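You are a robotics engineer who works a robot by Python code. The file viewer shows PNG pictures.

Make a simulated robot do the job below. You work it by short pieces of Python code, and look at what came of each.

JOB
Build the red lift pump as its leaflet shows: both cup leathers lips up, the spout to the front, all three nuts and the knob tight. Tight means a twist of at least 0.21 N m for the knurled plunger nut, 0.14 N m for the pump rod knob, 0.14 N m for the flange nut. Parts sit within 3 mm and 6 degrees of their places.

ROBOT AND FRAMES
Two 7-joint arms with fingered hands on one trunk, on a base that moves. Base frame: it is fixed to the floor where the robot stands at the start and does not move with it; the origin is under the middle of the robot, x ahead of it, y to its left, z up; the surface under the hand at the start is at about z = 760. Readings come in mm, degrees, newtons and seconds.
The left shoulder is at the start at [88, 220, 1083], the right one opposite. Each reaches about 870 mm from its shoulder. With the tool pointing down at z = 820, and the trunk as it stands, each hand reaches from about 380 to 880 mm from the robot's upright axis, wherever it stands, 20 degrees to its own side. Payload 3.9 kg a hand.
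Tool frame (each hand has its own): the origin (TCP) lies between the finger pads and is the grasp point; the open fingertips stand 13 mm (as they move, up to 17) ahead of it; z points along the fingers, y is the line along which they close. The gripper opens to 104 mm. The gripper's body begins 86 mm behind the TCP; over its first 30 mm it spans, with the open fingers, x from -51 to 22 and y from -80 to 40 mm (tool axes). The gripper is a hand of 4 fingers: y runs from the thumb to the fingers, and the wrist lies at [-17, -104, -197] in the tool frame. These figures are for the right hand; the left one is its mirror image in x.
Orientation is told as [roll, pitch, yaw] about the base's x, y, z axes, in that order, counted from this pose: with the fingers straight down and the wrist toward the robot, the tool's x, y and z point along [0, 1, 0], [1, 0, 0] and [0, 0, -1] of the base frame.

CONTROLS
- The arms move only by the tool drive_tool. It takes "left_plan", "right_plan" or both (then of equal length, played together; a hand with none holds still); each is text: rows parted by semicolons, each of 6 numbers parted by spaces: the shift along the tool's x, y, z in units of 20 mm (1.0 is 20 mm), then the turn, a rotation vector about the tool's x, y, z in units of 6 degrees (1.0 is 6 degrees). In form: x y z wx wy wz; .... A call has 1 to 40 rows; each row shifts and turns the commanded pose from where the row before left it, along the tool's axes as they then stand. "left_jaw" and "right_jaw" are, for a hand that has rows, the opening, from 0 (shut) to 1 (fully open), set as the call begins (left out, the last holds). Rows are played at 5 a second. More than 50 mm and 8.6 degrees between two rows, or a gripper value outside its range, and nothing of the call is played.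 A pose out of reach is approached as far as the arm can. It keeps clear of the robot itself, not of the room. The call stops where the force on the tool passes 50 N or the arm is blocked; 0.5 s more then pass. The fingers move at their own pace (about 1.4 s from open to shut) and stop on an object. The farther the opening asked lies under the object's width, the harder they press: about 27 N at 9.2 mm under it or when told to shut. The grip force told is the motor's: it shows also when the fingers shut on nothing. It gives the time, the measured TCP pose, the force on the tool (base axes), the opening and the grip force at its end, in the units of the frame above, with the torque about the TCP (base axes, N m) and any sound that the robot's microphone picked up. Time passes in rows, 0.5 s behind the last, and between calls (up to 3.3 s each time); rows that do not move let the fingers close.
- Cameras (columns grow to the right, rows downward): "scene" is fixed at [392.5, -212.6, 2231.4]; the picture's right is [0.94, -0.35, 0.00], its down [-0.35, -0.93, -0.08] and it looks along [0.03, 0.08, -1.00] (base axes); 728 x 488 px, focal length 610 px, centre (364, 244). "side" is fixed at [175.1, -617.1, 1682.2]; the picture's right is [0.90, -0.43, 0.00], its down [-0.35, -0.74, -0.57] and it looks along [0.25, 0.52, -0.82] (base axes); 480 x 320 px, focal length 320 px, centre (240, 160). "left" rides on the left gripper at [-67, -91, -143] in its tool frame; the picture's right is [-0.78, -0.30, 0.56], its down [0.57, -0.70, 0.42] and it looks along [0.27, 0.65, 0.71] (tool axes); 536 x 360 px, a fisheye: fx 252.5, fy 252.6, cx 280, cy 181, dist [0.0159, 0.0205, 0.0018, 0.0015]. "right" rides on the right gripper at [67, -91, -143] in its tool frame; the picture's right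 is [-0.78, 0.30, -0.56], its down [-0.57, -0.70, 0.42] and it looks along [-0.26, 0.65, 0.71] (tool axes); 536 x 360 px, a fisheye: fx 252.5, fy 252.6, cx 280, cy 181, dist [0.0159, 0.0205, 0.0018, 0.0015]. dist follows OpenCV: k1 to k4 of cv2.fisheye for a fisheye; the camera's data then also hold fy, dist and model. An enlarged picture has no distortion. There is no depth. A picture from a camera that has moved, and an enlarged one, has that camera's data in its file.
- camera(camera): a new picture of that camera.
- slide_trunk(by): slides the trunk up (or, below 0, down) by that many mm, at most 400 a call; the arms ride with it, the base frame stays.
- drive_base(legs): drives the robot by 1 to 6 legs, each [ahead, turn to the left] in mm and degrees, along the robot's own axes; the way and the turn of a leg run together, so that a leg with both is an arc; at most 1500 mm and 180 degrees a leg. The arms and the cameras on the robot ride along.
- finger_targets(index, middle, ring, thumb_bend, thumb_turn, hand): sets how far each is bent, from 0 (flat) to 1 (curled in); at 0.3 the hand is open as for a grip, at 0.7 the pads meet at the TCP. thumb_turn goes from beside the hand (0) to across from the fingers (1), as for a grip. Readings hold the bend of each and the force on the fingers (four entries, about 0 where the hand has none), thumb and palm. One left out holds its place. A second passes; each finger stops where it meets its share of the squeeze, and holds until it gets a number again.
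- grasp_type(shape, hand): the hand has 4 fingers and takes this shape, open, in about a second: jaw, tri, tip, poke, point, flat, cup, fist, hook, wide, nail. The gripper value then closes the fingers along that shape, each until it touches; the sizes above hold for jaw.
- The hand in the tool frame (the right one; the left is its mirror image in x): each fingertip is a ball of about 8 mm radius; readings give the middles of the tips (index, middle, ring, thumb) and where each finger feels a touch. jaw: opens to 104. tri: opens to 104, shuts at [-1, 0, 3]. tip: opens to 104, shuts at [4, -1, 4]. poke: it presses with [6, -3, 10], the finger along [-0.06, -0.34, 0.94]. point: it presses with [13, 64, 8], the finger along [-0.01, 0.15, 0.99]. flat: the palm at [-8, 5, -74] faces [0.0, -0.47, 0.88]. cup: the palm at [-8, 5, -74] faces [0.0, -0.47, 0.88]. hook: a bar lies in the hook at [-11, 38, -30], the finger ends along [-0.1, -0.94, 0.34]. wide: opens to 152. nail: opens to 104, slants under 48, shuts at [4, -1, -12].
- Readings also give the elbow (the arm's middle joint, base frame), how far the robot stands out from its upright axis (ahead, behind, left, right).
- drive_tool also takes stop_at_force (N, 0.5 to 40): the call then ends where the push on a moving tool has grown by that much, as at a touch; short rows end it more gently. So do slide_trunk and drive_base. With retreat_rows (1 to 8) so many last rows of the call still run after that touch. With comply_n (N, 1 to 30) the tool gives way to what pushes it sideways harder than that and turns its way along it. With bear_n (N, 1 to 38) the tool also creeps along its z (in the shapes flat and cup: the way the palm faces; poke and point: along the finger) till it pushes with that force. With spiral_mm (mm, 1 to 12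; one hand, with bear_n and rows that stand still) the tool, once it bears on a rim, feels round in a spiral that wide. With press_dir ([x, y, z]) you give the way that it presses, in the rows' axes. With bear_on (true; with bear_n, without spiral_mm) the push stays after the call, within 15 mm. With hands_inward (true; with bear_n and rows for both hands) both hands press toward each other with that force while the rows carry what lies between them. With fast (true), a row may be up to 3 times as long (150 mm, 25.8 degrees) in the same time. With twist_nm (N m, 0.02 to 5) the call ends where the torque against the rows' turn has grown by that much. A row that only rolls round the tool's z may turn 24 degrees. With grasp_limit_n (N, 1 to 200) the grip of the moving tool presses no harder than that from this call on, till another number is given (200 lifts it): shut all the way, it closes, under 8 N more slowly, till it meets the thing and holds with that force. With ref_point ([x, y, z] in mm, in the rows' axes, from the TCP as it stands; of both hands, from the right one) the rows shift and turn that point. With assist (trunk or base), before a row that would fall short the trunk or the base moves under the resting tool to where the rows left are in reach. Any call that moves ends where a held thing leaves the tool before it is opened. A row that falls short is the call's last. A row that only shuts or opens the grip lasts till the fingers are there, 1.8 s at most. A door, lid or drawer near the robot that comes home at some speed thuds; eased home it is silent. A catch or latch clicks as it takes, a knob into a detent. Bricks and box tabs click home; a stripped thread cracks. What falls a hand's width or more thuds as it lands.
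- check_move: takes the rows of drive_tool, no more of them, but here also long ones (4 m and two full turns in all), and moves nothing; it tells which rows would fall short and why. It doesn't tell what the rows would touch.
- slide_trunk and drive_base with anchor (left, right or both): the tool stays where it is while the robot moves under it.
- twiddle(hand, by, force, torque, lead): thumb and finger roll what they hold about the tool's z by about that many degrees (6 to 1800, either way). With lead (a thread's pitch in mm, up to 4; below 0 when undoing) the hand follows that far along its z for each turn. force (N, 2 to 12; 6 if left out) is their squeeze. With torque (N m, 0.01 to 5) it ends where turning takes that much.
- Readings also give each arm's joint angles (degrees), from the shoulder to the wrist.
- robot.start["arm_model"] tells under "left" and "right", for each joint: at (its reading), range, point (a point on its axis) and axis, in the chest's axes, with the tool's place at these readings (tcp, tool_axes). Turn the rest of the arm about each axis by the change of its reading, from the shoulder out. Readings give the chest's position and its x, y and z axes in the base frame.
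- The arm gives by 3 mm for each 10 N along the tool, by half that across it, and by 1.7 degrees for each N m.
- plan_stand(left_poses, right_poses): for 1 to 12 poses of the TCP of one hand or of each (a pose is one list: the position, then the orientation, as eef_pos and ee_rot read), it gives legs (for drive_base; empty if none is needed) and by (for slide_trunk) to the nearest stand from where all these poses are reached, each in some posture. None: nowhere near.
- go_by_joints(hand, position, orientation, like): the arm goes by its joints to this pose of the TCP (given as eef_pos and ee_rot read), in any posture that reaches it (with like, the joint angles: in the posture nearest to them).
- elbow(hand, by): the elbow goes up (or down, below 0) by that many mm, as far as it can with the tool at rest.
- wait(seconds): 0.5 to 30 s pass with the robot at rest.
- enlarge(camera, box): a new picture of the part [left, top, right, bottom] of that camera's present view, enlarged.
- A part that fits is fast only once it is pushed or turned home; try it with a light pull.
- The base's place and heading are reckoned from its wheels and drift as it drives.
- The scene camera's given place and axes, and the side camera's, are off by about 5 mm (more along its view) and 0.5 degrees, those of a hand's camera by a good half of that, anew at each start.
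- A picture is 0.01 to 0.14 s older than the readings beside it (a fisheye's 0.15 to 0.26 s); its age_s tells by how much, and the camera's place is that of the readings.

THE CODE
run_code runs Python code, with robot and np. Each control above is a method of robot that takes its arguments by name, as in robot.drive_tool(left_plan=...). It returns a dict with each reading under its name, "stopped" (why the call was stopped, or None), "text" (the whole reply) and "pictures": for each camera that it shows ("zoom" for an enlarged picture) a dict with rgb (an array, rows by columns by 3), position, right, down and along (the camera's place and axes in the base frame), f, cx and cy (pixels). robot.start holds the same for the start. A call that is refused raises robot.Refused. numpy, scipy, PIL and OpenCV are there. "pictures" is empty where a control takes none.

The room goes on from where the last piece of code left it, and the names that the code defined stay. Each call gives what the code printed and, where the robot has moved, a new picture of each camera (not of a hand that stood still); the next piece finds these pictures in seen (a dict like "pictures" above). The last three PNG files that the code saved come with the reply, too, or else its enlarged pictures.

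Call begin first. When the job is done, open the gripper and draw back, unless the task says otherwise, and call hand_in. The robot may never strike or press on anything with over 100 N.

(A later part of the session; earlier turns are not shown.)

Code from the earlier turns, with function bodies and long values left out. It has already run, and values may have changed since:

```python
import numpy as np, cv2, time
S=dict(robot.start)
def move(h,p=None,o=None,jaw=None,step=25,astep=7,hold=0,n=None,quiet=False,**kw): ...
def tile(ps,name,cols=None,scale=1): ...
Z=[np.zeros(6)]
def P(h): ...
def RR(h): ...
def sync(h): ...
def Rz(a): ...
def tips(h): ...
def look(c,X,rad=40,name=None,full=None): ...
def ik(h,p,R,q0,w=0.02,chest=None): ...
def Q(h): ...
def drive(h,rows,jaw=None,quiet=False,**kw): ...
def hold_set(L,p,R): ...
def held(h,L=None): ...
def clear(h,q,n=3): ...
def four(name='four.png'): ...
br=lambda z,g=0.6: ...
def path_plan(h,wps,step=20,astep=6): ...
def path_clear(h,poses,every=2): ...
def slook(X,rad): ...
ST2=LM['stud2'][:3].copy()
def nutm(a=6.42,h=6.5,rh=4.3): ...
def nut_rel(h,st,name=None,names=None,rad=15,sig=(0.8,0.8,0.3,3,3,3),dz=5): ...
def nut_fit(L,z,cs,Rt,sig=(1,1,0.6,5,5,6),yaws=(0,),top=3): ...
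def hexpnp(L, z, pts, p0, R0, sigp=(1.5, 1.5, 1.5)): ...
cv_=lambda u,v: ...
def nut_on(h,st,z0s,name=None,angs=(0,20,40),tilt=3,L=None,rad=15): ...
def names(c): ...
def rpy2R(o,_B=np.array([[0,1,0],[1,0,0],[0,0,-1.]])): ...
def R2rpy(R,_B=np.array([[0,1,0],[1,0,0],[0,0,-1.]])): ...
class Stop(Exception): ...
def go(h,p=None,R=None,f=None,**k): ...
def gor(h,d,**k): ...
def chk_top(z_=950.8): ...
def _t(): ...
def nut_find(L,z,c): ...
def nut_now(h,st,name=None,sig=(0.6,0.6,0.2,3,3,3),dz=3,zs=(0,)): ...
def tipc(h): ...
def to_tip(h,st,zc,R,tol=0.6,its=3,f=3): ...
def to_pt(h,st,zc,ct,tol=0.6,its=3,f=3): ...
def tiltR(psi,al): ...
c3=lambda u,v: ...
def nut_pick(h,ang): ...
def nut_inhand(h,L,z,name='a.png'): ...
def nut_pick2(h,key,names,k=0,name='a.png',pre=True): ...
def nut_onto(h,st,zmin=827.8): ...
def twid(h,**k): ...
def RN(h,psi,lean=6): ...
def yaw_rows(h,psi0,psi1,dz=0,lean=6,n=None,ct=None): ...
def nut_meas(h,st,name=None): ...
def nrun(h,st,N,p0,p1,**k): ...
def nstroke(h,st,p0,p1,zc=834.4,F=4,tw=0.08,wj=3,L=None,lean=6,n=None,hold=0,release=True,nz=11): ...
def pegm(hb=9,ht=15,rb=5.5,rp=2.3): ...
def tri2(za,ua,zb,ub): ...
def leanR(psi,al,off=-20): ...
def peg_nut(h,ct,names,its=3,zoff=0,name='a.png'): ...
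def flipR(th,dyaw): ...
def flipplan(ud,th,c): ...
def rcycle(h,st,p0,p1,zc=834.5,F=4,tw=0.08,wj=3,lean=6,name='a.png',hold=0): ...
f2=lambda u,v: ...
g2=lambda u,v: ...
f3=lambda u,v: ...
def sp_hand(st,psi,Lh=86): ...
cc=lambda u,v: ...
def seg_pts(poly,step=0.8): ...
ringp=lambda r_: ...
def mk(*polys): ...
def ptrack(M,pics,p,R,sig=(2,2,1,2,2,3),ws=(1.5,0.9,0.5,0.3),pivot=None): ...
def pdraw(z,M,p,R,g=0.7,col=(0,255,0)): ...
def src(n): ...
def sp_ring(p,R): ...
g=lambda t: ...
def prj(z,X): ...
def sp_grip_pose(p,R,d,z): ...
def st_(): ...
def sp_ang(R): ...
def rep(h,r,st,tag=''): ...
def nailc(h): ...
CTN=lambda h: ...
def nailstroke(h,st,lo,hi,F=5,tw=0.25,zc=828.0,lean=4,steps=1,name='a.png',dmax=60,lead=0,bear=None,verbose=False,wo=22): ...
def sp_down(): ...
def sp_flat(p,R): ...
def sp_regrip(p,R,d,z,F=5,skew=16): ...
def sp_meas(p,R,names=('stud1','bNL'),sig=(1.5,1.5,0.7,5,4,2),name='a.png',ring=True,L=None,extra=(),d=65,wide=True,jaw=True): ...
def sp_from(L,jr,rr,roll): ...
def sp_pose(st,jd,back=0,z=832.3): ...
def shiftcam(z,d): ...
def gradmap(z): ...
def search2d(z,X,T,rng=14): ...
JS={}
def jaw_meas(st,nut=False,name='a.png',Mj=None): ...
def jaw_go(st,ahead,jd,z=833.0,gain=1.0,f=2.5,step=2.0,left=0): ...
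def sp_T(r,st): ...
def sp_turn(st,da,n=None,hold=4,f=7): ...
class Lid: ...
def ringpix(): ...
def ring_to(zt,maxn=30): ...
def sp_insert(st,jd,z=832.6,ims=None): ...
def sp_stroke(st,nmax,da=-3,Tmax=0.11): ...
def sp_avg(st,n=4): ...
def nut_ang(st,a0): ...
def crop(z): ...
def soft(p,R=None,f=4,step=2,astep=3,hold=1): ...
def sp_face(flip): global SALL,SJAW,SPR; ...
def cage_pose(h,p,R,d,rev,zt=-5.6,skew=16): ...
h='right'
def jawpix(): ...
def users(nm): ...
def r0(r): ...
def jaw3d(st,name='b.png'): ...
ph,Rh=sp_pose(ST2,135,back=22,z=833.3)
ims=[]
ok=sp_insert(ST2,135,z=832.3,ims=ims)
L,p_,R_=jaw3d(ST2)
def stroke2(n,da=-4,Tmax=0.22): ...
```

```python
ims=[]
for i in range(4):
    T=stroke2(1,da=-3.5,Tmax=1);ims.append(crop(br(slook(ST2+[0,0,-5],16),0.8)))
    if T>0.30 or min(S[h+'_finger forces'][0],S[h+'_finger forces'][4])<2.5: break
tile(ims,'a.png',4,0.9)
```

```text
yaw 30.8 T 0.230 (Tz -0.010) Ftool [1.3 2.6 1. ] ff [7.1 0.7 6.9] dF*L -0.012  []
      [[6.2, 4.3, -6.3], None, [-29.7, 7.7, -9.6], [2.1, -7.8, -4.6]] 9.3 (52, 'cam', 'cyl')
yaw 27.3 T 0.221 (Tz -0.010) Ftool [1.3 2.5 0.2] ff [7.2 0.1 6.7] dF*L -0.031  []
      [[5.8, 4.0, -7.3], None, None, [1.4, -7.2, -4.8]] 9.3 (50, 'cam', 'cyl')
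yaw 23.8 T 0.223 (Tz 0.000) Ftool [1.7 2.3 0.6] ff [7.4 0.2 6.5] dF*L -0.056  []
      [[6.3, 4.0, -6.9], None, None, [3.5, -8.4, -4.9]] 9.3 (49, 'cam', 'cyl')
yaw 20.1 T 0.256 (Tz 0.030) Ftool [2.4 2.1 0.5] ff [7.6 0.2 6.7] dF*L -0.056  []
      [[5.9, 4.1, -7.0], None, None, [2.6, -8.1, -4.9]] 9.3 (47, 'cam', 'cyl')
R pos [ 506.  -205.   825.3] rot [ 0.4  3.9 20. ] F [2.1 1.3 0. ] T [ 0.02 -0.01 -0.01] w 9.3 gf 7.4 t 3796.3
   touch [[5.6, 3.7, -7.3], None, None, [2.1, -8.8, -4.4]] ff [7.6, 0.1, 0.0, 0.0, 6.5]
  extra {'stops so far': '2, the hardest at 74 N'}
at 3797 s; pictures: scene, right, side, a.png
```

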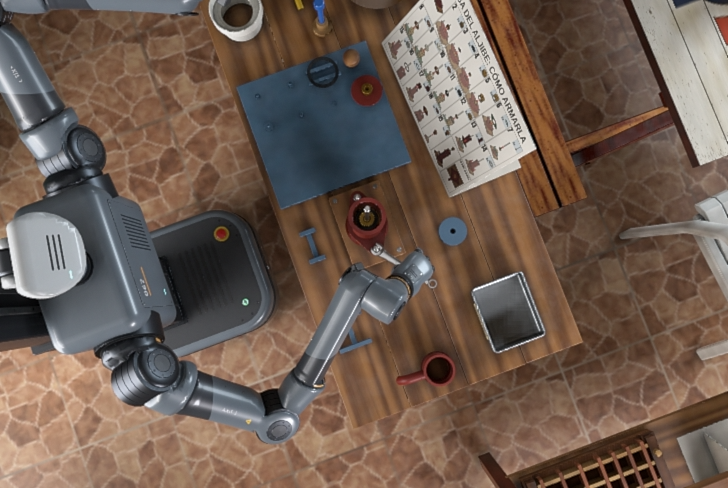

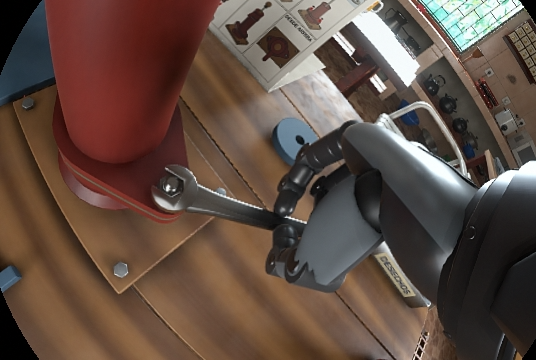

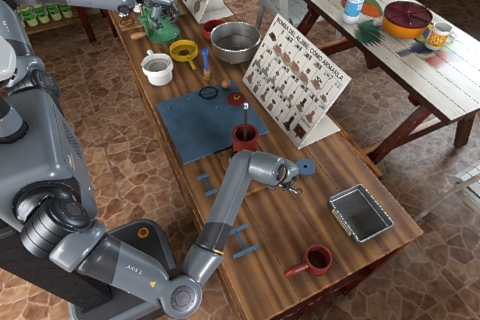

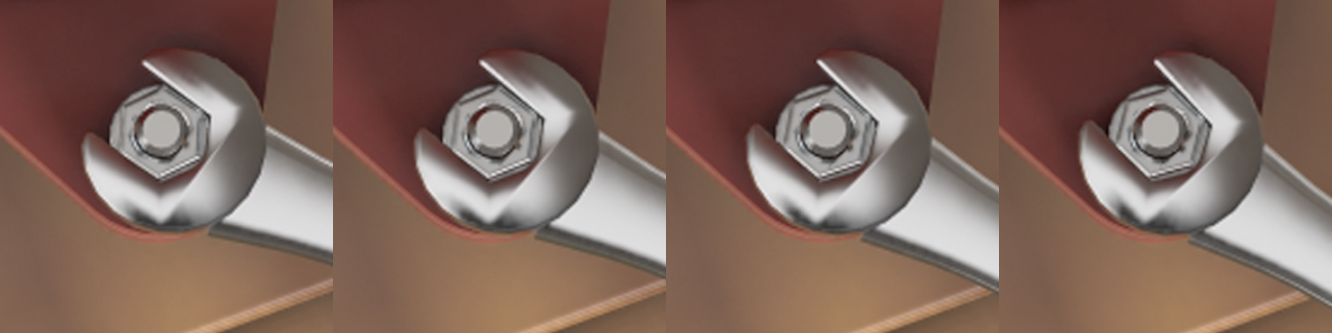

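```python
import inspect
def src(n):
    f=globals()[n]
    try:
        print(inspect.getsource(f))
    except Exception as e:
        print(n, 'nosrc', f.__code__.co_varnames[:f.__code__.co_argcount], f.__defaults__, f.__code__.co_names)
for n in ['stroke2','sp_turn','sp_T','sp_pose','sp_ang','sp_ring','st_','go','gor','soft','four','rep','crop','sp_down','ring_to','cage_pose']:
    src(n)
print(h, P(h), Q(h))
```

```text
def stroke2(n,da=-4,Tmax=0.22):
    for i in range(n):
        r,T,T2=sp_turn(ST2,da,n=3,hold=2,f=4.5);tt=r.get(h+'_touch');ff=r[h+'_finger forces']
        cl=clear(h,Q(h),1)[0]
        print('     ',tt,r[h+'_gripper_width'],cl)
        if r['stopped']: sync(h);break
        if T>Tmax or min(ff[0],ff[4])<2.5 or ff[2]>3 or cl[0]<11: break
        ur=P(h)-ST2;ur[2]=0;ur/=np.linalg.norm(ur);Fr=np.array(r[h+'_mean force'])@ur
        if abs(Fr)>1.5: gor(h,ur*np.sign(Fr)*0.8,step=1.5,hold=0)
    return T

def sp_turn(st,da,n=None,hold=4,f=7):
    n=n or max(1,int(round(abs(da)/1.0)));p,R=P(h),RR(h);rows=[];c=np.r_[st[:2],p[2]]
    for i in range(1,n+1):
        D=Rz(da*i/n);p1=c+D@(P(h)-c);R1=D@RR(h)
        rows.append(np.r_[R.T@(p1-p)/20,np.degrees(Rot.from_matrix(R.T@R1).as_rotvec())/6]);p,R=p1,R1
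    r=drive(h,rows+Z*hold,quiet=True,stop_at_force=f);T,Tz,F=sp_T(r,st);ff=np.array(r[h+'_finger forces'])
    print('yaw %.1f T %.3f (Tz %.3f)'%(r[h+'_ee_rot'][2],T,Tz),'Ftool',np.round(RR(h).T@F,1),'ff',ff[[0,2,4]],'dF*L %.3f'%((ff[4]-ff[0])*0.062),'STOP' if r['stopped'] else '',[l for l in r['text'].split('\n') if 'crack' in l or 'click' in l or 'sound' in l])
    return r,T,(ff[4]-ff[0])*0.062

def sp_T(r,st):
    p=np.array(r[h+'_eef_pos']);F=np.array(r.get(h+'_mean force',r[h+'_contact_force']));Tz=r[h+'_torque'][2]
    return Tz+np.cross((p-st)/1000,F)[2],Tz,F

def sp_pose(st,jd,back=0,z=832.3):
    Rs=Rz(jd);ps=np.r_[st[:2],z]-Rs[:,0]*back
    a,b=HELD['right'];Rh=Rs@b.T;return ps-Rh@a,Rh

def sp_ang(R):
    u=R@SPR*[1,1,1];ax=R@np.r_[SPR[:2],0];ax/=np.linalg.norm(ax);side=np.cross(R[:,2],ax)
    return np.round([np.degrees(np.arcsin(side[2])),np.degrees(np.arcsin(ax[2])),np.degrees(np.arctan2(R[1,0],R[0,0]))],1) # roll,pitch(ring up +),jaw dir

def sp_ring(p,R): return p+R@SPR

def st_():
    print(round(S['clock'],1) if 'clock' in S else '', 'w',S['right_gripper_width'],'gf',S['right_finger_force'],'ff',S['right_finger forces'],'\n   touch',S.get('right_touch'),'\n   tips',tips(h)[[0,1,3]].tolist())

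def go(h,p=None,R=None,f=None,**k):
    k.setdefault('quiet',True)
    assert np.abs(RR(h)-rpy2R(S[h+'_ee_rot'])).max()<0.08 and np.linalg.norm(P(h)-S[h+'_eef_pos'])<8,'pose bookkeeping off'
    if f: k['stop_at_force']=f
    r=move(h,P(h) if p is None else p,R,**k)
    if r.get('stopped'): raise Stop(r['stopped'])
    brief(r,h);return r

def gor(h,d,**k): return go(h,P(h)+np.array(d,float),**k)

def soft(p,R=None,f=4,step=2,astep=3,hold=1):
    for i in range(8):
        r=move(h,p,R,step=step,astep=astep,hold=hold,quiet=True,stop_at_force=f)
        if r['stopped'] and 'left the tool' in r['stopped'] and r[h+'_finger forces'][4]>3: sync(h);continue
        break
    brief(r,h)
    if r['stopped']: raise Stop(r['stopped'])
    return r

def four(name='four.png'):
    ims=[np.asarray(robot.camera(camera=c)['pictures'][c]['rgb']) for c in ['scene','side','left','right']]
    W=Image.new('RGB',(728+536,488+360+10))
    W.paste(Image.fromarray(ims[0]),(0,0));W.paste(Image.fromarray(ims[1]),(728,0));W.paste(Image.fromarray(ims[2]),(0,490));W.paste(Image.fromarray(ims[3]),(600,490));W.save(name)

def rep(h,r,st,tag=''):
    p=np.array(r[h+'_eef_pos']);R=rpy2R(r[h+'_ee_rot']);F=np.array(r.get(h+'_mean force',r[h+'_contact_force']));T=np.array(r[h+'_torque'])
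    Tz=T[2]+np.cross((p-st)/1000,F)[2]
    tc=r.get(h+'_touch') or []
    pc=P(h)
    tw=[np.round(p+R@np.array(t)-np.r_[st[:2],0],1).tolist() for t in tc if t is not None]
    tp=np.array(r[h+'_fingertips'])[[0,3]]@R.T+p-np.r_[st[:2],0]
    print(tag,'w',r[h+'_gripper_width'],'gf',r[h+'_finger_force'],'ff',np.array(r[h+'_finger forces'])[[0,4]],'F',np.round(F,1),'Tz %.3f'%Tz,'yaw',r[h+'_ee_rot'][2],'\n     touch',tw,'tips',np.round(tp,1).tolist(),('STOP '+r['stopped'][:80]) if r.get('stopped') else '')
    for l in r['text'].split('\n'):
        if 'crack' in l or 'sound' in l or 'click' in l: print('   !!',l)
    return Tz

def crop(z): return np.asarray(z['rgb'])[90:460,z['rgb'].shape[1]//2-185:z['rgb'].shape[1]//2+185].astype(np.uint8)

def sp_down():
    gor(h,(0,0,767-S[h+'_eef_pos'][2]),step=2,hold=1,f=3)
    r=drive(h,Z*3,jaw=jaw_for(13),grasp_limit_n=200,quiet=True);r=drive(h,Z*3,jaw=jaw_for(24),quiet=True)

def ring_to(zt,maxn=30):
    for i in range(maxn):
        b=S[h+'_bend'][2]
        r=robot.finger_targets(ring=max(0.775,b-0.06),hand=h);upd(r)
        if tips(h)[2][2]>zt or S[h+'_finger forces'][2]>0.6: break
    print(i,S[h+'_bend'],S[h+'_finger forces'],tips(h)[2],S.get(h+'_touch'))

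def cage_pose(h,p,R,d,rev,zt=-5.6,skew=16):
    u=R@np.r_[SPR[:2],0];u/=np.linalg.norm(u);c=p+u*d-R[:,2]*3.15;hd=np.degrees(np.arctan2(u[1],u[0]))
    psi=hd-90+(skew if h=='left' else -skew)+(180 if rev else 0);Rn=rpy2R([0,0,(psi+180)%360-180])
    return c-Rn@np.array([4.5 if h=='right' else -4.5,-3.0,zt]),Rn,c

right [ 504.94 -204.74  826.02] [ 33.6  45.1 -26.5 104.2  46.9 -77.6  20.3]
at 3797 s; pictures: none, as the robot has not moved
```

```python
print(S[h+'_finger forces'],S.get(h+'_touch'))
r=drive(h,Z*3,quiet=True);print(sp_T(r,ST2))
T=stroke2(2,da=-3.5,Tmax=0.30)
z=look('right',np.r_[ST2[:2],833],35) if False else None
four()
```

```text
[7.7, 0.1, 0.1, 0.0, 6.5, 0.0] [[6.2, 4.4, -6.6], None, None, [2.5, -8.3, -5.4]]
(np.float64(0.23997413575602747), -0.02, array([ 2.68,  1.57, -0.48]))
yaw 16.7 T 0.254 (Tz -0.010) Ftool [0.1 3.2 0. ] ff [7.7 0.1 6.5] dF*L -0.074  []
      [[5.8, 3.8, -7.2], None, None, [1.8, -7.8, -5.3]] 9.3 (44, 'cam', 'cyl')
yaw 13.2 T 0.269 (Tz 0.000) Ftool [2.  2.8 0.3] ff [7.9 0.  6.5] dF*L -0.087  []
      [[5.0, 3.9, -6.7], None, None, [2.6, -8.2, -5.2]] 9.3 (43, 'cam', 'cyl')
at 3800 s; pictures: scene, right, side, four.png
```

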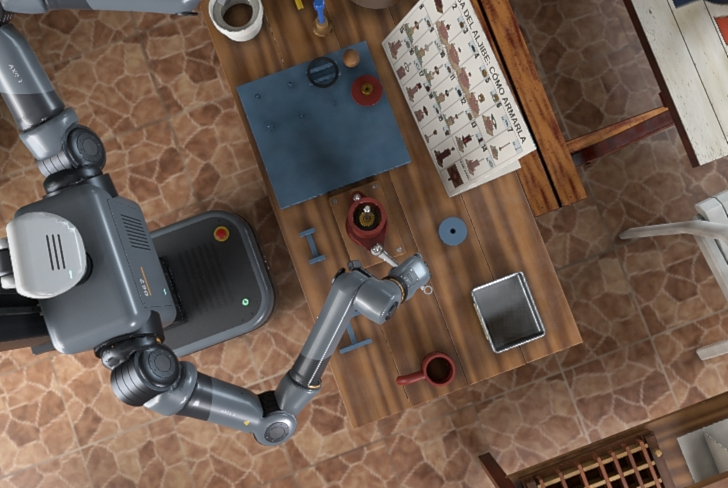

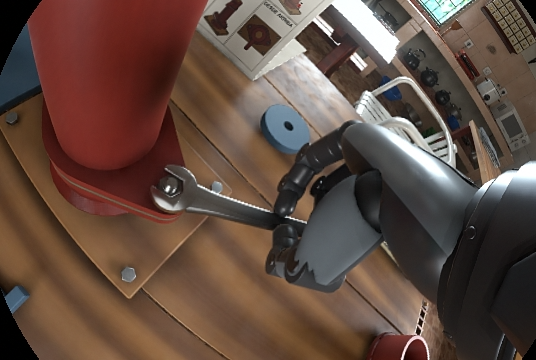

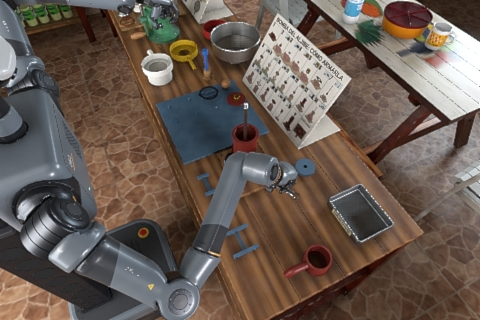

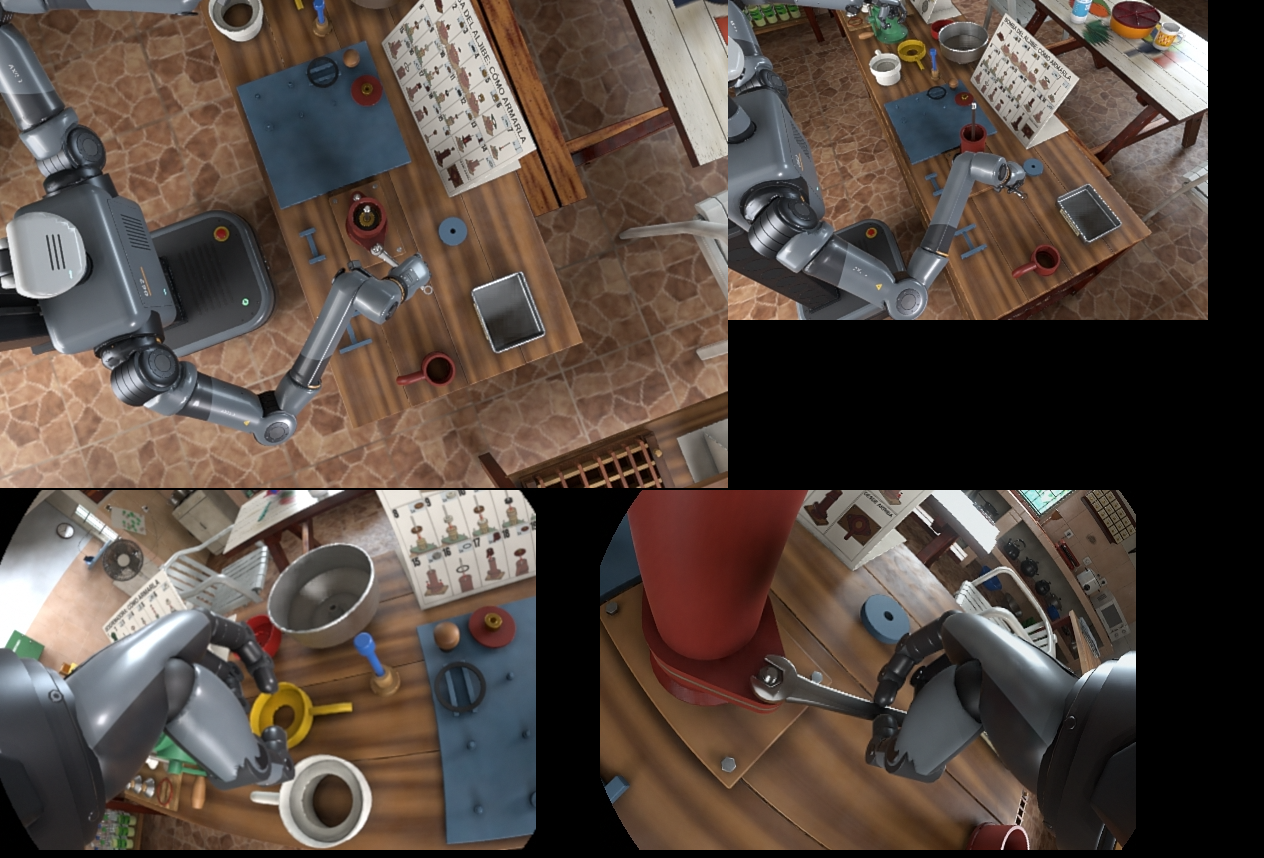

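```python
za=look('right',np.r_[ST2[:2],833],22)
sa=slook(np.r_[ST2[:2],833],22)
T=stroke2(2,da=-3.5,Tmax=0.31)
zb=look('right',np.r_[ST2[:2],833],22)
sb=slook(np.r_[ST2[:2],833],22)
tile([br(za,0.7),br(zb,0.7),br(sa,0.7),br(sb,0.7)],'a.png',2,0.9)
```

```text
yaw 9.8 T 0.309 (Tz 0.020) Ftool [1.9 3.  0.3] ff [8.  0.1 6.4] dF*L -0.099  []
      [[5.5, 4.1, -6.1], None, None, [3.9, -7.9, -3.9]] 9.3 (41, 'cam', 'cyl')
yaw 6.3 T 0.280 (Tz -0.020) Ftool [2.9 2.8 0.2] ff [8.1 0.  6.3] dF*L -0.112  []
      [[6.3, 5.0, -6.6], None, None, [2.9, -8.1, -4.9]] 9.3 (39, 'cam', 'cyl')
R pos [ 489.3 -215.5  826. ] rot [0.1 3.5 6.3] F [ 3.1  3.1 -0.3] T [-0.02 -0.04 -0.02] w 9.3 gf 7.2 t 3803.3
   touch [[6.3, 5.1, -7.2], None, None, [3.0, -7.9, -5.5]] ff [8.1, 0.0, 0.1, 0.0, 6.2]
  extra {'stops so far': '2, the hardest at 74 N'}
at 3804 s; pictures: scene, right, side, a.png
```

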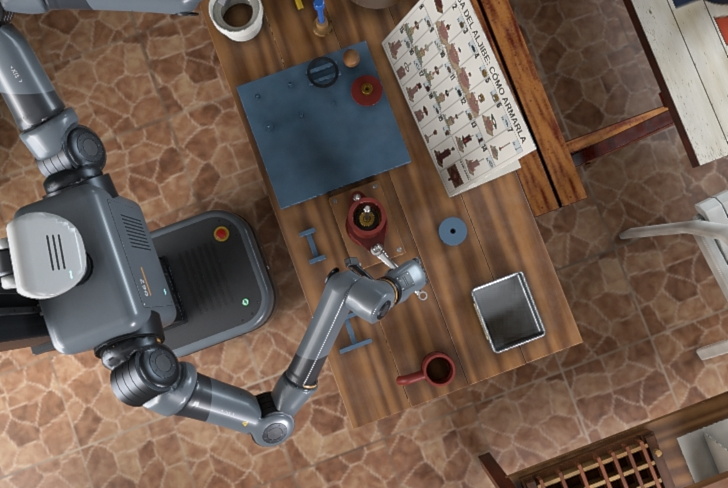

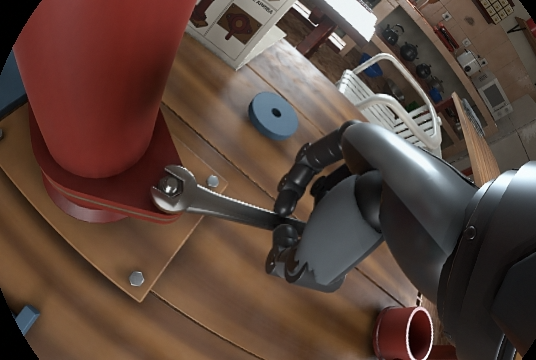

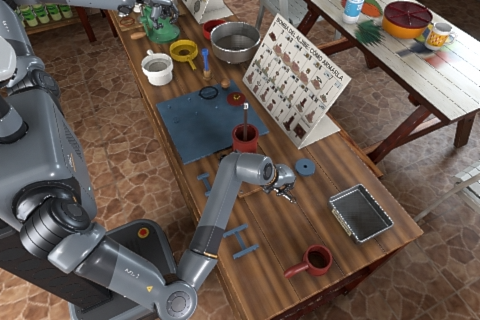

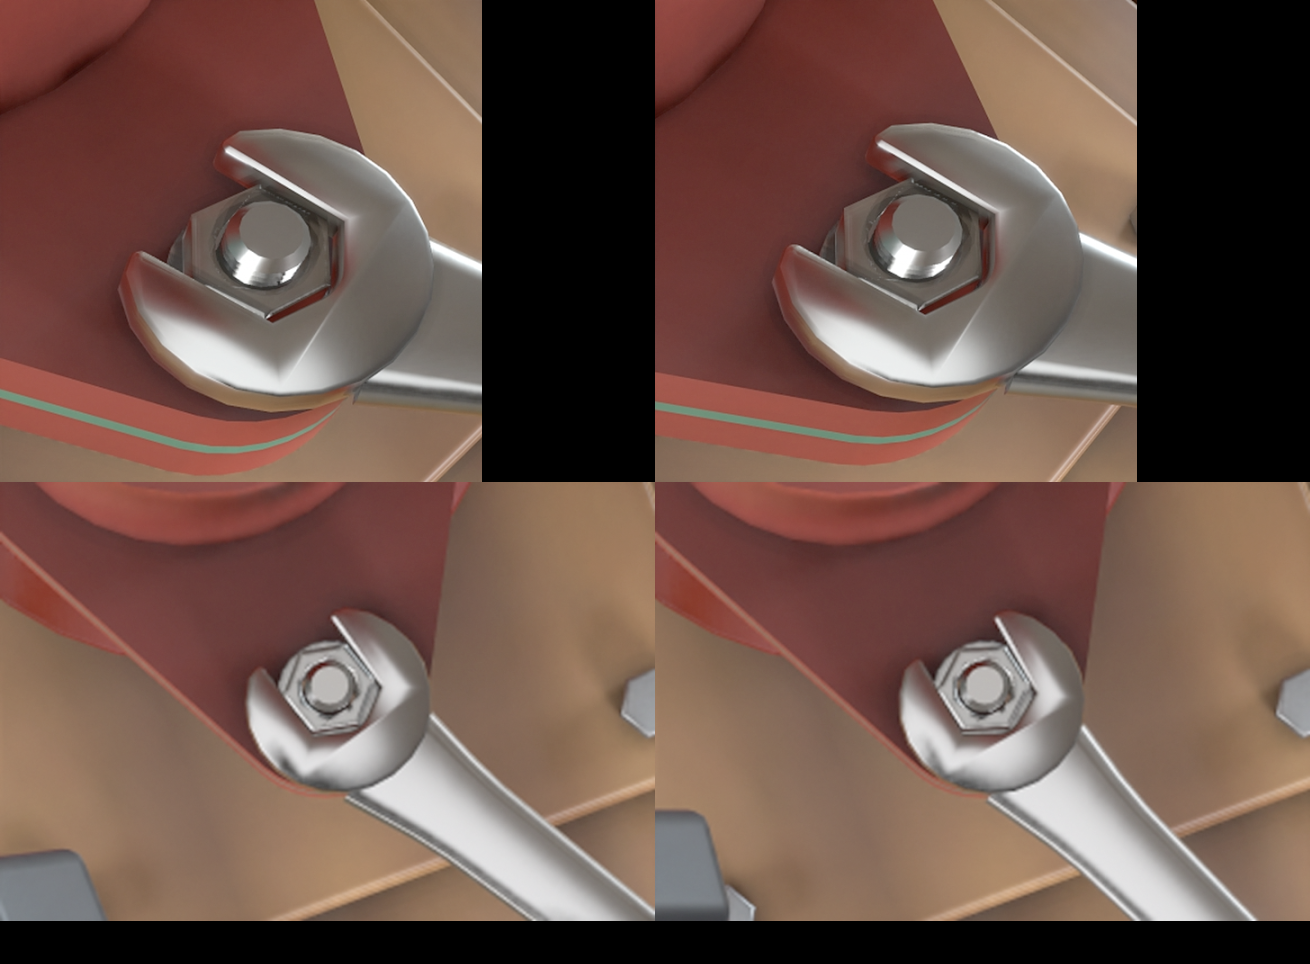

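```python
for i in range(5):
    r,T,T2=sp_turn(ST2,+1.5,n=2,hold=2,f=4.5)
    print('    ',r.get(h+'_touch'))
    if r['stopped']: sync(h);break
    if T<0.05: break
print(held(h)[0],sp_ang(held(h)[1]))
im=jaw_meas(ST2)
```

```text
yaw 7.6 T 0.128 (Tz 0.030) Ftool [0.6 1.1 0.8] ff [6.7 0.  6.4] dF*L -0.019  []
     [[6.4, 3.4, -6.9], None, None, [2.1, -7.6, -5.4]]
yaw 9.1 T -0.043 (Tz -0.020) Ftool [ 0.2 -0.3  0.3] ff [5.9 0.  6.5] dF*L 0.037  []
     [[5.5, 3.9, -5.6], None, None, [2.0, -8.0, -4.8]]
[ 455.3  -138.66  831.66] [  0.3   0.7 104.1]
jaw [ 455.53 -138.76  831.69] dir 103.8 inl 128 stud ahead 0.98 left 0.33 slip [ 0.2 -0.1  0. ] -0.3
at 3806 s; pictures: scene, right, side, a.png
```

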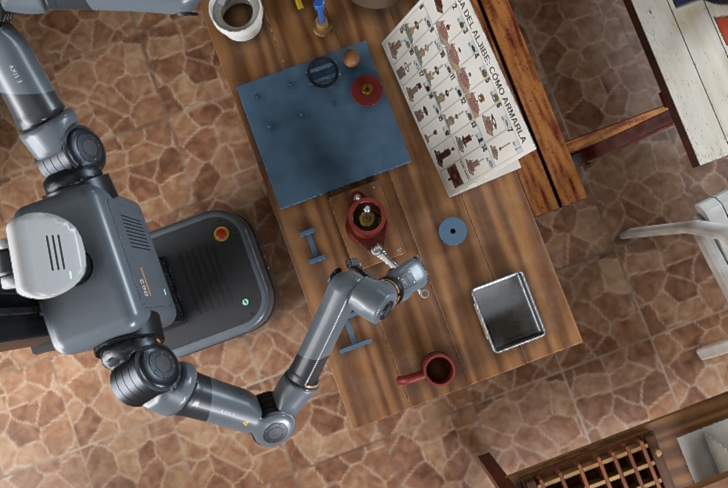

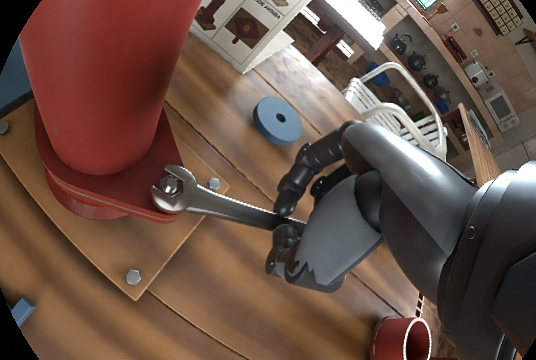

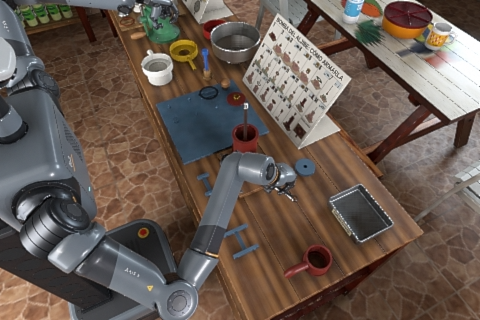

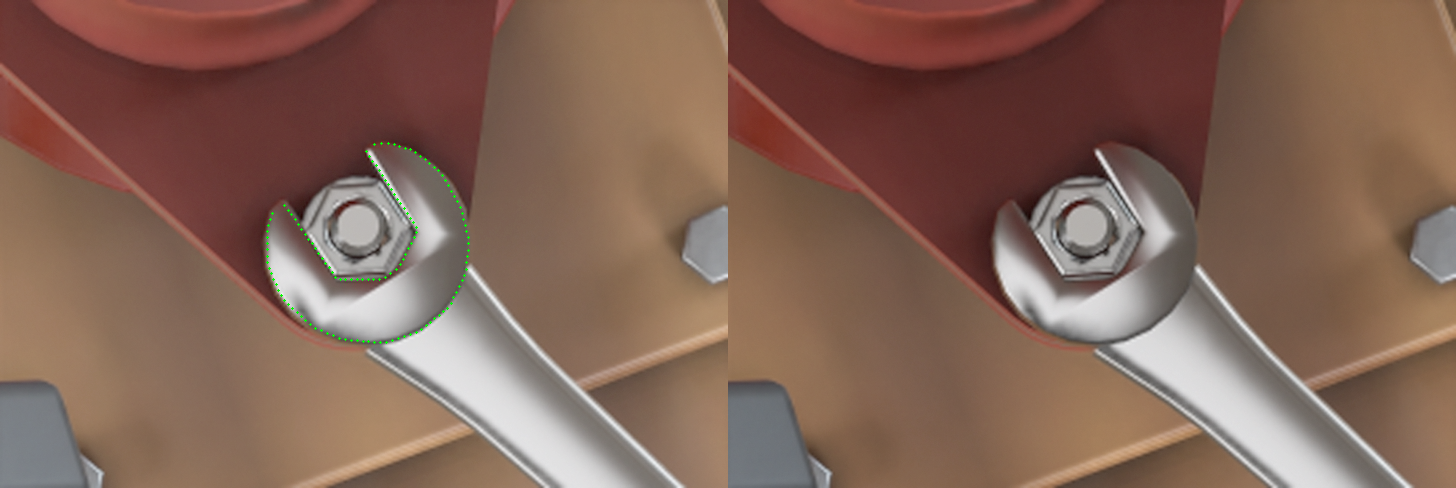

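```python
jd_=np.array([np.cos(np.radians(103.8)),np.sin(np.radians(103.8)),0])
print(S[h+'_bend'],tips(h)[2])
for i in range(4):
    r=move(h,P(h)-jd_*4,None,step=2,hold=0,quiet=True,stop_at_force=4)
    ff=r[h+'_finger forces']
    print(i,r[h+'_eef_pos'],r[h+'_contact_force'],ff,r.get(h+'_touch'),r['stopped'])
    if r['stopped']: sync(h);break
    if min(ff[0],ff[4])<3: break
za=look('right',held(h)[0],45)
tile([br(za,0.7)],'a.png',1,1)
```

```text
[0.74, 0.98, 0.79, 0.5, 1.0] [-28.9  -9.5 -17.4]
0 [491.7, -216.2, 826.8] [0.3, 0.7, -1.0] [5.7, 0.1, 0.0, 0.0, 6.6, 0.1] [[5.2, 3.6, -6.5], None, None, [2.0, -7.3, -5.4]] None
1 [494.0, -220.3, 825.0] [0.2, 2.9, 0.4] [5.7, 0.0, 0.0, 0.1, 6.6, 0.1] [[4.8, 3.5, -5.4], None, None, [3.6, -7.5, -5.1]] None
2 [494.5, -225.3, 825.5] [-0.9, 1.4, -1.2] [5.5, 0.0, 0.1, 0.1, 6.4, 0.0] [[5.1, 4.0, -6.2], None, None, [2.8, -9.2, -5.7]] None
3 [494.5, -228.5, 826.6] [0.6, 1.0, -1.3] [5.2, 0.0, 0.4, 0.0, 5.5, 0.0] [[5.7, 4.5, -6.3], None, [-31.2, 8.2, -9.7], [2.4, -7.8, -5.5]] None
at 3810 s; pictures: scene, right, side, a.png
```

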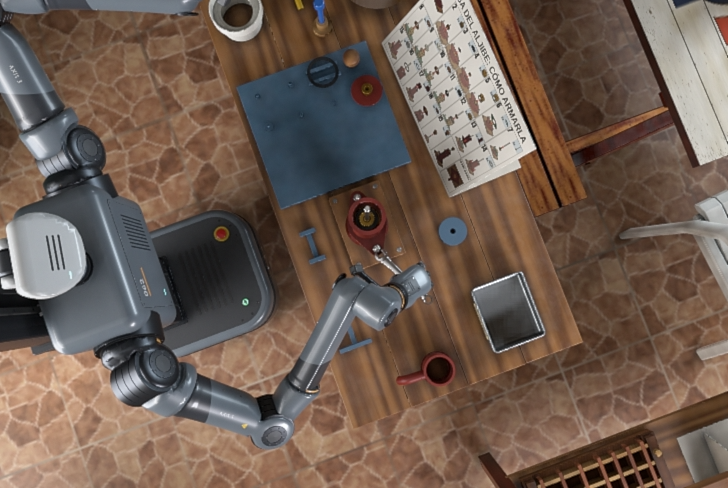

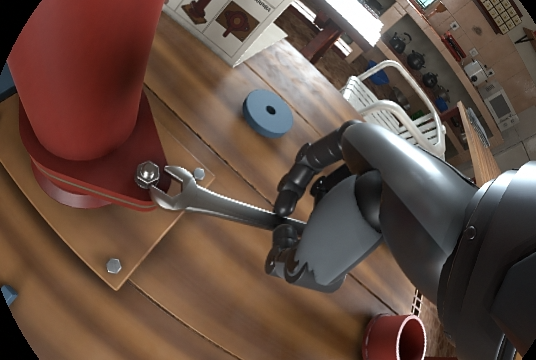

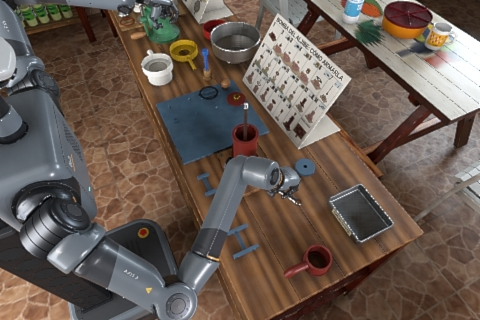

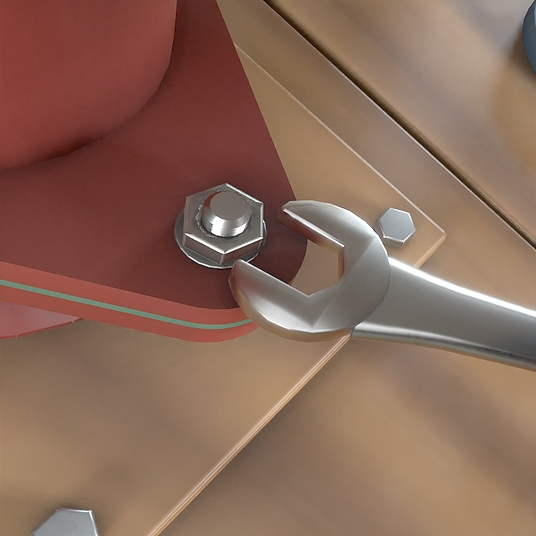

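```python
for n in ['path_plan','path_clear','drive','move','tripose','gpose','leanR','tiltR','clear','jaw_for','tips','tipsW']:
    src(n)
def gs_(r=None):
    print('   ',S[h+'_eef_pos'],S[h+'_ee_rot'],'w',S[h+'_gripper_width'],'ff',S[h+'_finger forces'],S.get(h+'_touch'))
soft(P(h)-jd_*30,None,f=4,step=4,hold=0);gs_()
soft(np.array([490,-266,792.]),None,f=4,step=5,hold=1);gs_()
```

```text
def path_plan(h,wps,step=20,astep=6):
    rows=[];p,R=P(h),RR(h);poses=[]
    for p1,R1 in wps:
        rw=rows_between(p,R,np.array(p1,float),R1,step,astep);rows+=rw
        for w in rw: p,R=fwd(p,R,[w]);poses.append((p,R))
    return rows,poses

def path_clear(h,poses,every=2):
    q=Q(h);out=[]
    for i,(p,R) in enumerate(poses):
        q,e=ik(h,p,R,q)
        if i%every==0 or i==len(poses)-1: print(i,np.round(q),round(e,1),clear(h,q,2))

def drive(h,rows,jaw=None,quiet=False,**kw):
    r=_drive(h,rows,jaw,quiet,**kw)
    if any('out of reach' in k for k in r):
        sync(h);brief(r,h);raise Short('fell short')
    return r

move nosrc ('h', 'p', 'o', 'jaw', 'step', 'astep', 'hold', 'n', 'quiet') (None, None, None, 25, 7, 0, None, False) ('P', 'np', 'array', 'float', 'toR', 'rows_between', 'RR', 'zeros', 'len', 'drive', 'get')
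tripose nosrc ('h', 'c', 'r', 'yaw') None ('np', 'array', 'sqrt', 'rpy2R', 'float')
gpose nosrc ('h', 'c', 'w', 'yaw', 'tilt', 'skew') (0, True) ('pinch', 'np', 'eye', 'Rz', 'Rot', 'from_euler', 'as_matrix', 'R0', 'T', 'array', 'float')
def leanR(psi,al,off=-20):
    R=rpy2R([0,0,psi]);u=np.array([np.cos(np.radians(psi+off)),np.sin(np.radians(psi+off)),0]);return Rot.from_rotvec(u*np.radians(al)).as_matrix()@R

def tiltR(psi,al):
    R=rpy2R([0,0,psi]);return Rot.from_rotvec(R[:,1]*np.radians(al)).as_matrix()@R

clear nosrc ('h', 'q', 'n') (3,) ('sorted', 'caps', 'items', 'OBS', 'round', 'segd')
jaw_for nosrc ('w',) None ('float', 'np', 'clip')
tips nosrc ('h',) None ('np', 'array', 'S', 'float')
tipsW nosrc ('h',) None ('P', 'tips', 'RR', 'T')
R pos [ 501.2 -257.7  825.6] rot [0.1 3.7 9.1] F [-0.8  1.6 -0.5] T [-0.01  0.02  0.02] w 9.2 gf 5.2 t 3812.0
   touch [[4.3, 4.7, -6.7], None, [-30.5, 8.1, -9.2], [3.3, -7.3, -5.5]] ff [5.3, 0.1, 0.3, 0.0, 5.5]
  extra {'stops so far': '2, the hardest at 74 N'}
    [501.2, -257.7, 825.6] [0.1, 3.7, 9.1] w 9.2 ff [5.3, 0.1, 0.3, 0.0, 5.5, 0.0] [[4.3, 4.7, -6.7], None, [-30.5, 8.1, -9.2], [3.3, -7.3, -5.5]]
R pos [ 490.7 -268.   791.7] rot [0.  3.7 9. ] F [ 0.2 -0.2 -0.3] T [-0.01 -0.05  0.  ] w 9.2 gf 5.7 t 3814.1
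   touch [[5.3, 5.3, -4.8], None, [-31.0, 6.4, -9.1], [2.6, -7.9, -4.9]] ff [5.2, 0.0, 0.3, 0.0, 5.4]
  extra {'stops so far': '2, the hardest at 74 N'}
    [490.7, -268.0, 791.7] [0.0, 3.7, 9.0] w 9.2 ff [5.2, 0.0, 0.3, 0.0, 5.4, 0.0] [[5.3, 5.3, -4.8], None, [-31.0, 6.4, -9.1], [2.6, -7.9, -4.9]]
at 3814 s; pictures: scene, right, side
```

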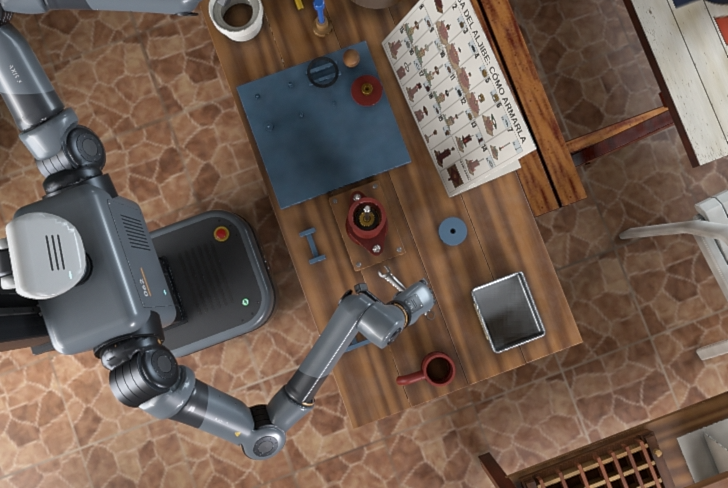

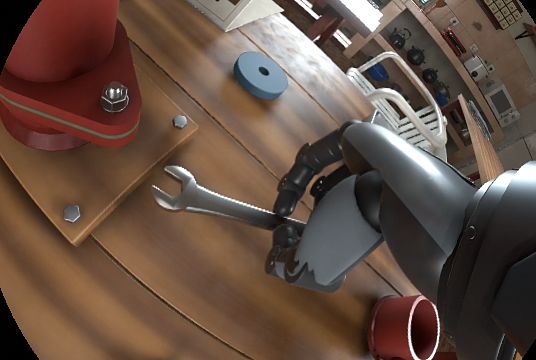

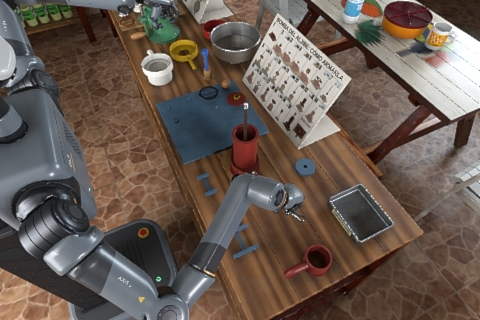

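```python
za=look('right',np.r_[ST2[:2],830],16)
tile([br(za,0.6)],'a.png',1,1.4)
Rb=RR(h);yaw_now=9.1
def Ry_(y): return Rz(y-yaw_now)@Rb
wps=[((375,-258,792),Ry_(15)),((322,-170,792),Ry_(20)),((322,20,792),Ry_(25)),((335,75,792),Ry_(45)),((380,125,792),Ry_(70))]
rows,poses=path_plan(h,wps,12,4);path_clear(h,poses,4);print(len(rows))
for p_,R_ in poses[::4]:
    print(np.round(p_),np.round(p_+R_@[78,-28,-6]),np.round(p_+R_@[-64,20,-10]))
# left reach on the mat
q=Q('left')
for y in (25,0,-30,-60,-80,-100,-115):
    q,e=ik('left',np.array([380,125,776.]),rpy2R([0,0,y]),q);print(y,np.round(q),round(e,1),clear('left',q,2))
```

```text
0 [ 23.  50. -23. 109.  41. -74.  27.] 0.0 [(84, 'palm', 'table'), (89, 'cam', 'cyl')]
4 [ 15.  53. -19. 119.  42. -75.  28.] 0.0 [(84, 'palm', 'table'), (91, 'palm', 's2')]
8 [  6.  55. -16. 128.  42. -75.  28.] 0.0 [(84, 'palm', 'table'), (93, 'palm', 's2')]
12 [  3.  55. -18. 134.  39. -76.  30.] 0.0 [(80, 'palm', 's2'), (81, 'palm', 'flange')]
16 [  4.  53. -23. 139.  34. -78.  34.] 0.0 [(64, 'palm', 'flange'), (71, 'palm', 's2')]
20 [  8.  50. -31. 140.  29. -82.  37.] 0.0 [(48, 'palm', 'flange'), (56, 'palm', 'cyl')]
24 [ 15.  44. -39. 138.  24. -86.  41.] 0.0 [(35, 'palm', 'cyl'), (36, 'palm', 'flange')]
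28 [ 21.  38. -46. 134.  21. -89.  44.] 0.0 [(32, 'palm', 'cyl'), (35, 'palm', 'flange')]
32 [ 26.  31. -52. 130.  18. -91.  47.] 0.0 [(44, 'palm', 'flange'), (49, 'palm', 'cyl')]
36 [ 32.  26. -54. 124.  22. -88.  42.] 0.0 [(62, 'palm', 'flange'), (73, 'palm', 's1')]
40 [ 38.  24. -54. 117.  32. -82.  28.] 0.0 [(74, 'palm', 'table'), (87, 'palm', 'flange')]
44 [ 45.  21. -53. 107.  44. -76.  12.] 0.0 [(62, 'wrist', 'cyl'), (68, 'neck', 'cyl')]
46 [ 48.  19. -53. 101.  50. -74.   4.] 0.0 [(54, 'wrist', 'cyl'), (55, 'fore', 'cyl')]
47
[ 479. -266.  792.] [ 438. -193.  800.] [ 510. -325.  801.]
[ 433. -262.  792.] [ 389. -192.  800.] [ 466. -321.  801.]
[ 387. -259.  792.] [ 340. -190.  800.] [ 422. -316.  801.]
[ 357. -229.  792.] [ 309. -162.  800.] [ 395. -284.  801.]
[ 334. -190.  792.] [ 283. -125.  800.] [ 374. -243.  801.]
[ 322. -146.  792.] [269. -83. 800.] [ 364. -199.  801.]
[322. -99. 792.] [267. -37. 800.] [ 365. -151.  801.]
[322. -51. 792.] [266.  10. 800.] [ 366. -102.  801.]
[322.  -4. 792.] [265.  56. 800.] [367. -54. 801.]
[327.  42. 792.] [262.  92. 800.] [379.  -1. 801.]
[341.  82. 792.] [265. 113. 800.] [403.  55. 801.]
[367. 111. 792.] [285. 122. 800.] [433. 100. 801.]
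25 [ 44.  55. -68. 128.  24. -96. 103.] 0.0 [(59, 'palm', 'table'), (86, 'neck', 'table')]
0 [ 43.  65. -68. 131.  25. -74.  83.] 0.0 [(59, 'palm', 'table'), (86, 'neck', 'table')]
-30 [ 46.  74. -69. 131.  39. -49.  52.] 0.0 [(59, 'palm', 'table'), (86, 'neck', 'table')]
-60 [ 50.  75. -66. 125.  74. -40.   2.] 0.0 [(59, 'palm', 'table'), (86, 'neck', 'table')]
-80 [ 50.  71. -60. 117.  97. -49. -32.] 0.0 [(59, 'palm', 'table'), (86, 'neck', 'table')]
-100 [ 52.  64. -57. 108. 108. -63. -56.] 0.0 [(59, 'palm', 'table'), (86, 'neck', 'table')]
-115 [ 55.  59. -57. 101. 112. -74. -70.] 0.0 [(59, 'palm', 'table'), (86, 'neck', 'table')]
at 3815 s; pictures: scene, side, a.png
```

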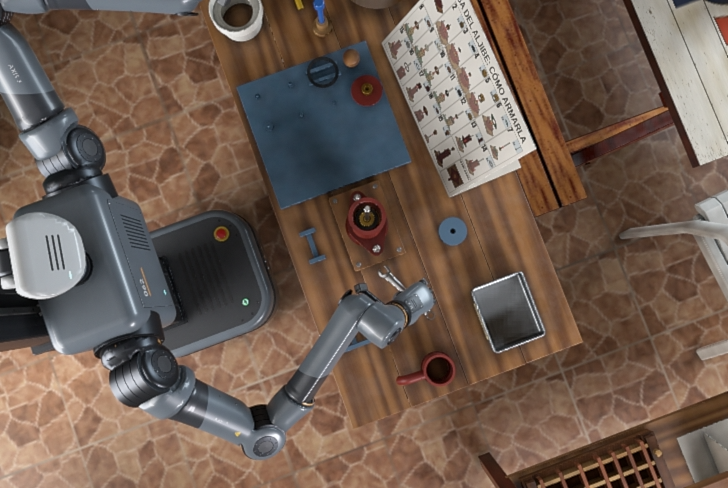

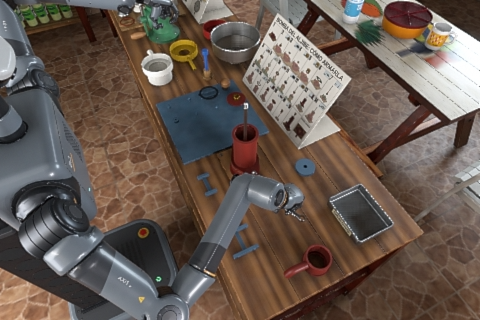

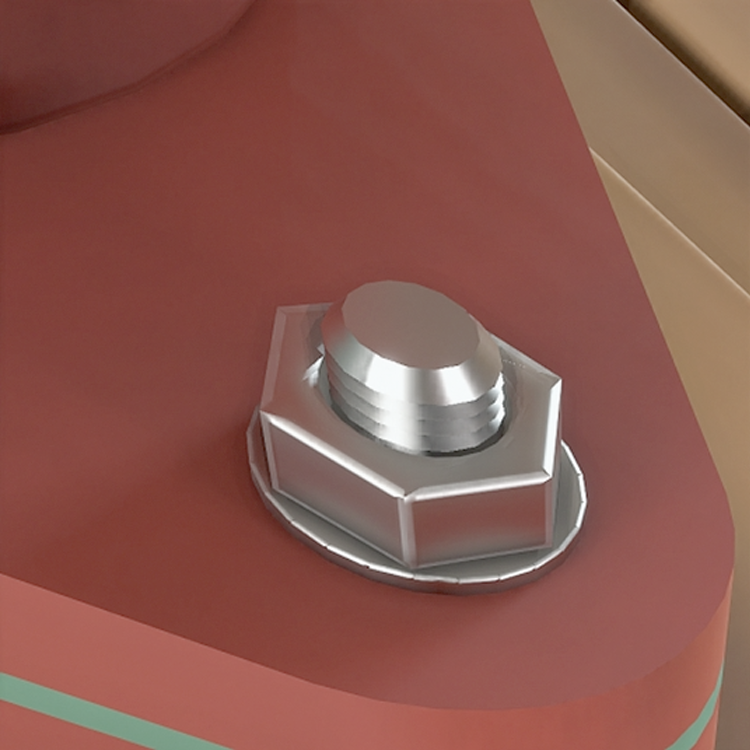

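```python
for p_,R_ in wps:
    soft(np.array(p_,float),R_,f=6,step=8,astep=3,hold=0)
    ff=S[h+'_finger forces']
    if min(ff[0],ff[4])<3: print('grip weak');break
four()
```

```text
R pos [ 373.4 -257.   790.3] rot [ 0.2  3.4 14.8] F [ 0.  -0.2 -1.3] T [ 0.    0.01 -0.02] w 9.2 gf 6.2 t 3819.8
   touch [[4.9, 4.6, -5.1], None, [-31.0, 6.7, -9.6], [2.6, -7.9, -4.8]] ff [5.5, 0.0, 0.4, 0.0, 5.8]
  extra {'stops so far': '2, the hardest at 74 N'}
R pos [ 322.5 -170.7  791.4] rot [ 0.   3.8 20.4] F [-0.3  0.4 -1.7] T [0.01 0.   0.01] w 9.2 gf 6.2 t 3824.2
   touch [[5.3, 4.5, -4.7], None, [-31.3, 7.6, -8.4], [3.1, -8.0, -4.5]] ff [5.5, 0.1, 0.3, 0.1, 5.5]
  extra {'stops so far': '2, the hardest at 74 N'}
R pos [321.7  19.6 792.7] rot [ 0.   3.6 24.8] F [-0.8  0.2 -1.2] T [-0.02 -0.01 -0.04] w 9.2 gf 5.6 t 3832.4
   touch [[5.0, 4.4, -4.6], None, [-30.6, 6.7, -9.0], [2.8, -8.2, -5.9]] ff [5.8, 0.1, 0.4, 0.0, 5.7]
  extra {'stops so far': '2, the hardest at 74 N'}
R pos [334.2  75.2 792.4] rot [ 0.2  3.7 44.9] F [ 0.1 -0.7 -1.1] T [ 0.01 -0.02  0.01] w 9.2 gf 5.6 t 3835.1
   touch [[4.5, 5.0, -4.8], None, [-31.1, 6.7, -9.2], [2.7, -8.1, -6.0]] ff [5.8, 0.1, 0.4, 0.0, 5.5]
  extra {'stops so far': '2, the hardest at 74 N'}
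R pos [378.4 126.4 793.5] rot [ 0.1  3.6 70.1] F [-0.1  0.1 -0.1] T [-0.03  0.01  0.  ] w 9.2 gf 5.5 t 3838.3
   touch [[5.1, 5.4, -4.8], None, [-31.4, 7.3, -8.8], [3.6, -7.4, -6.4]] ff [5.9, 0.1, 0.4, 0.1, 5.6]
  extra {'stops so far': '2, the hardest at 74 N'}
at 3838 s; pictures: scene, right, side, four.png
```

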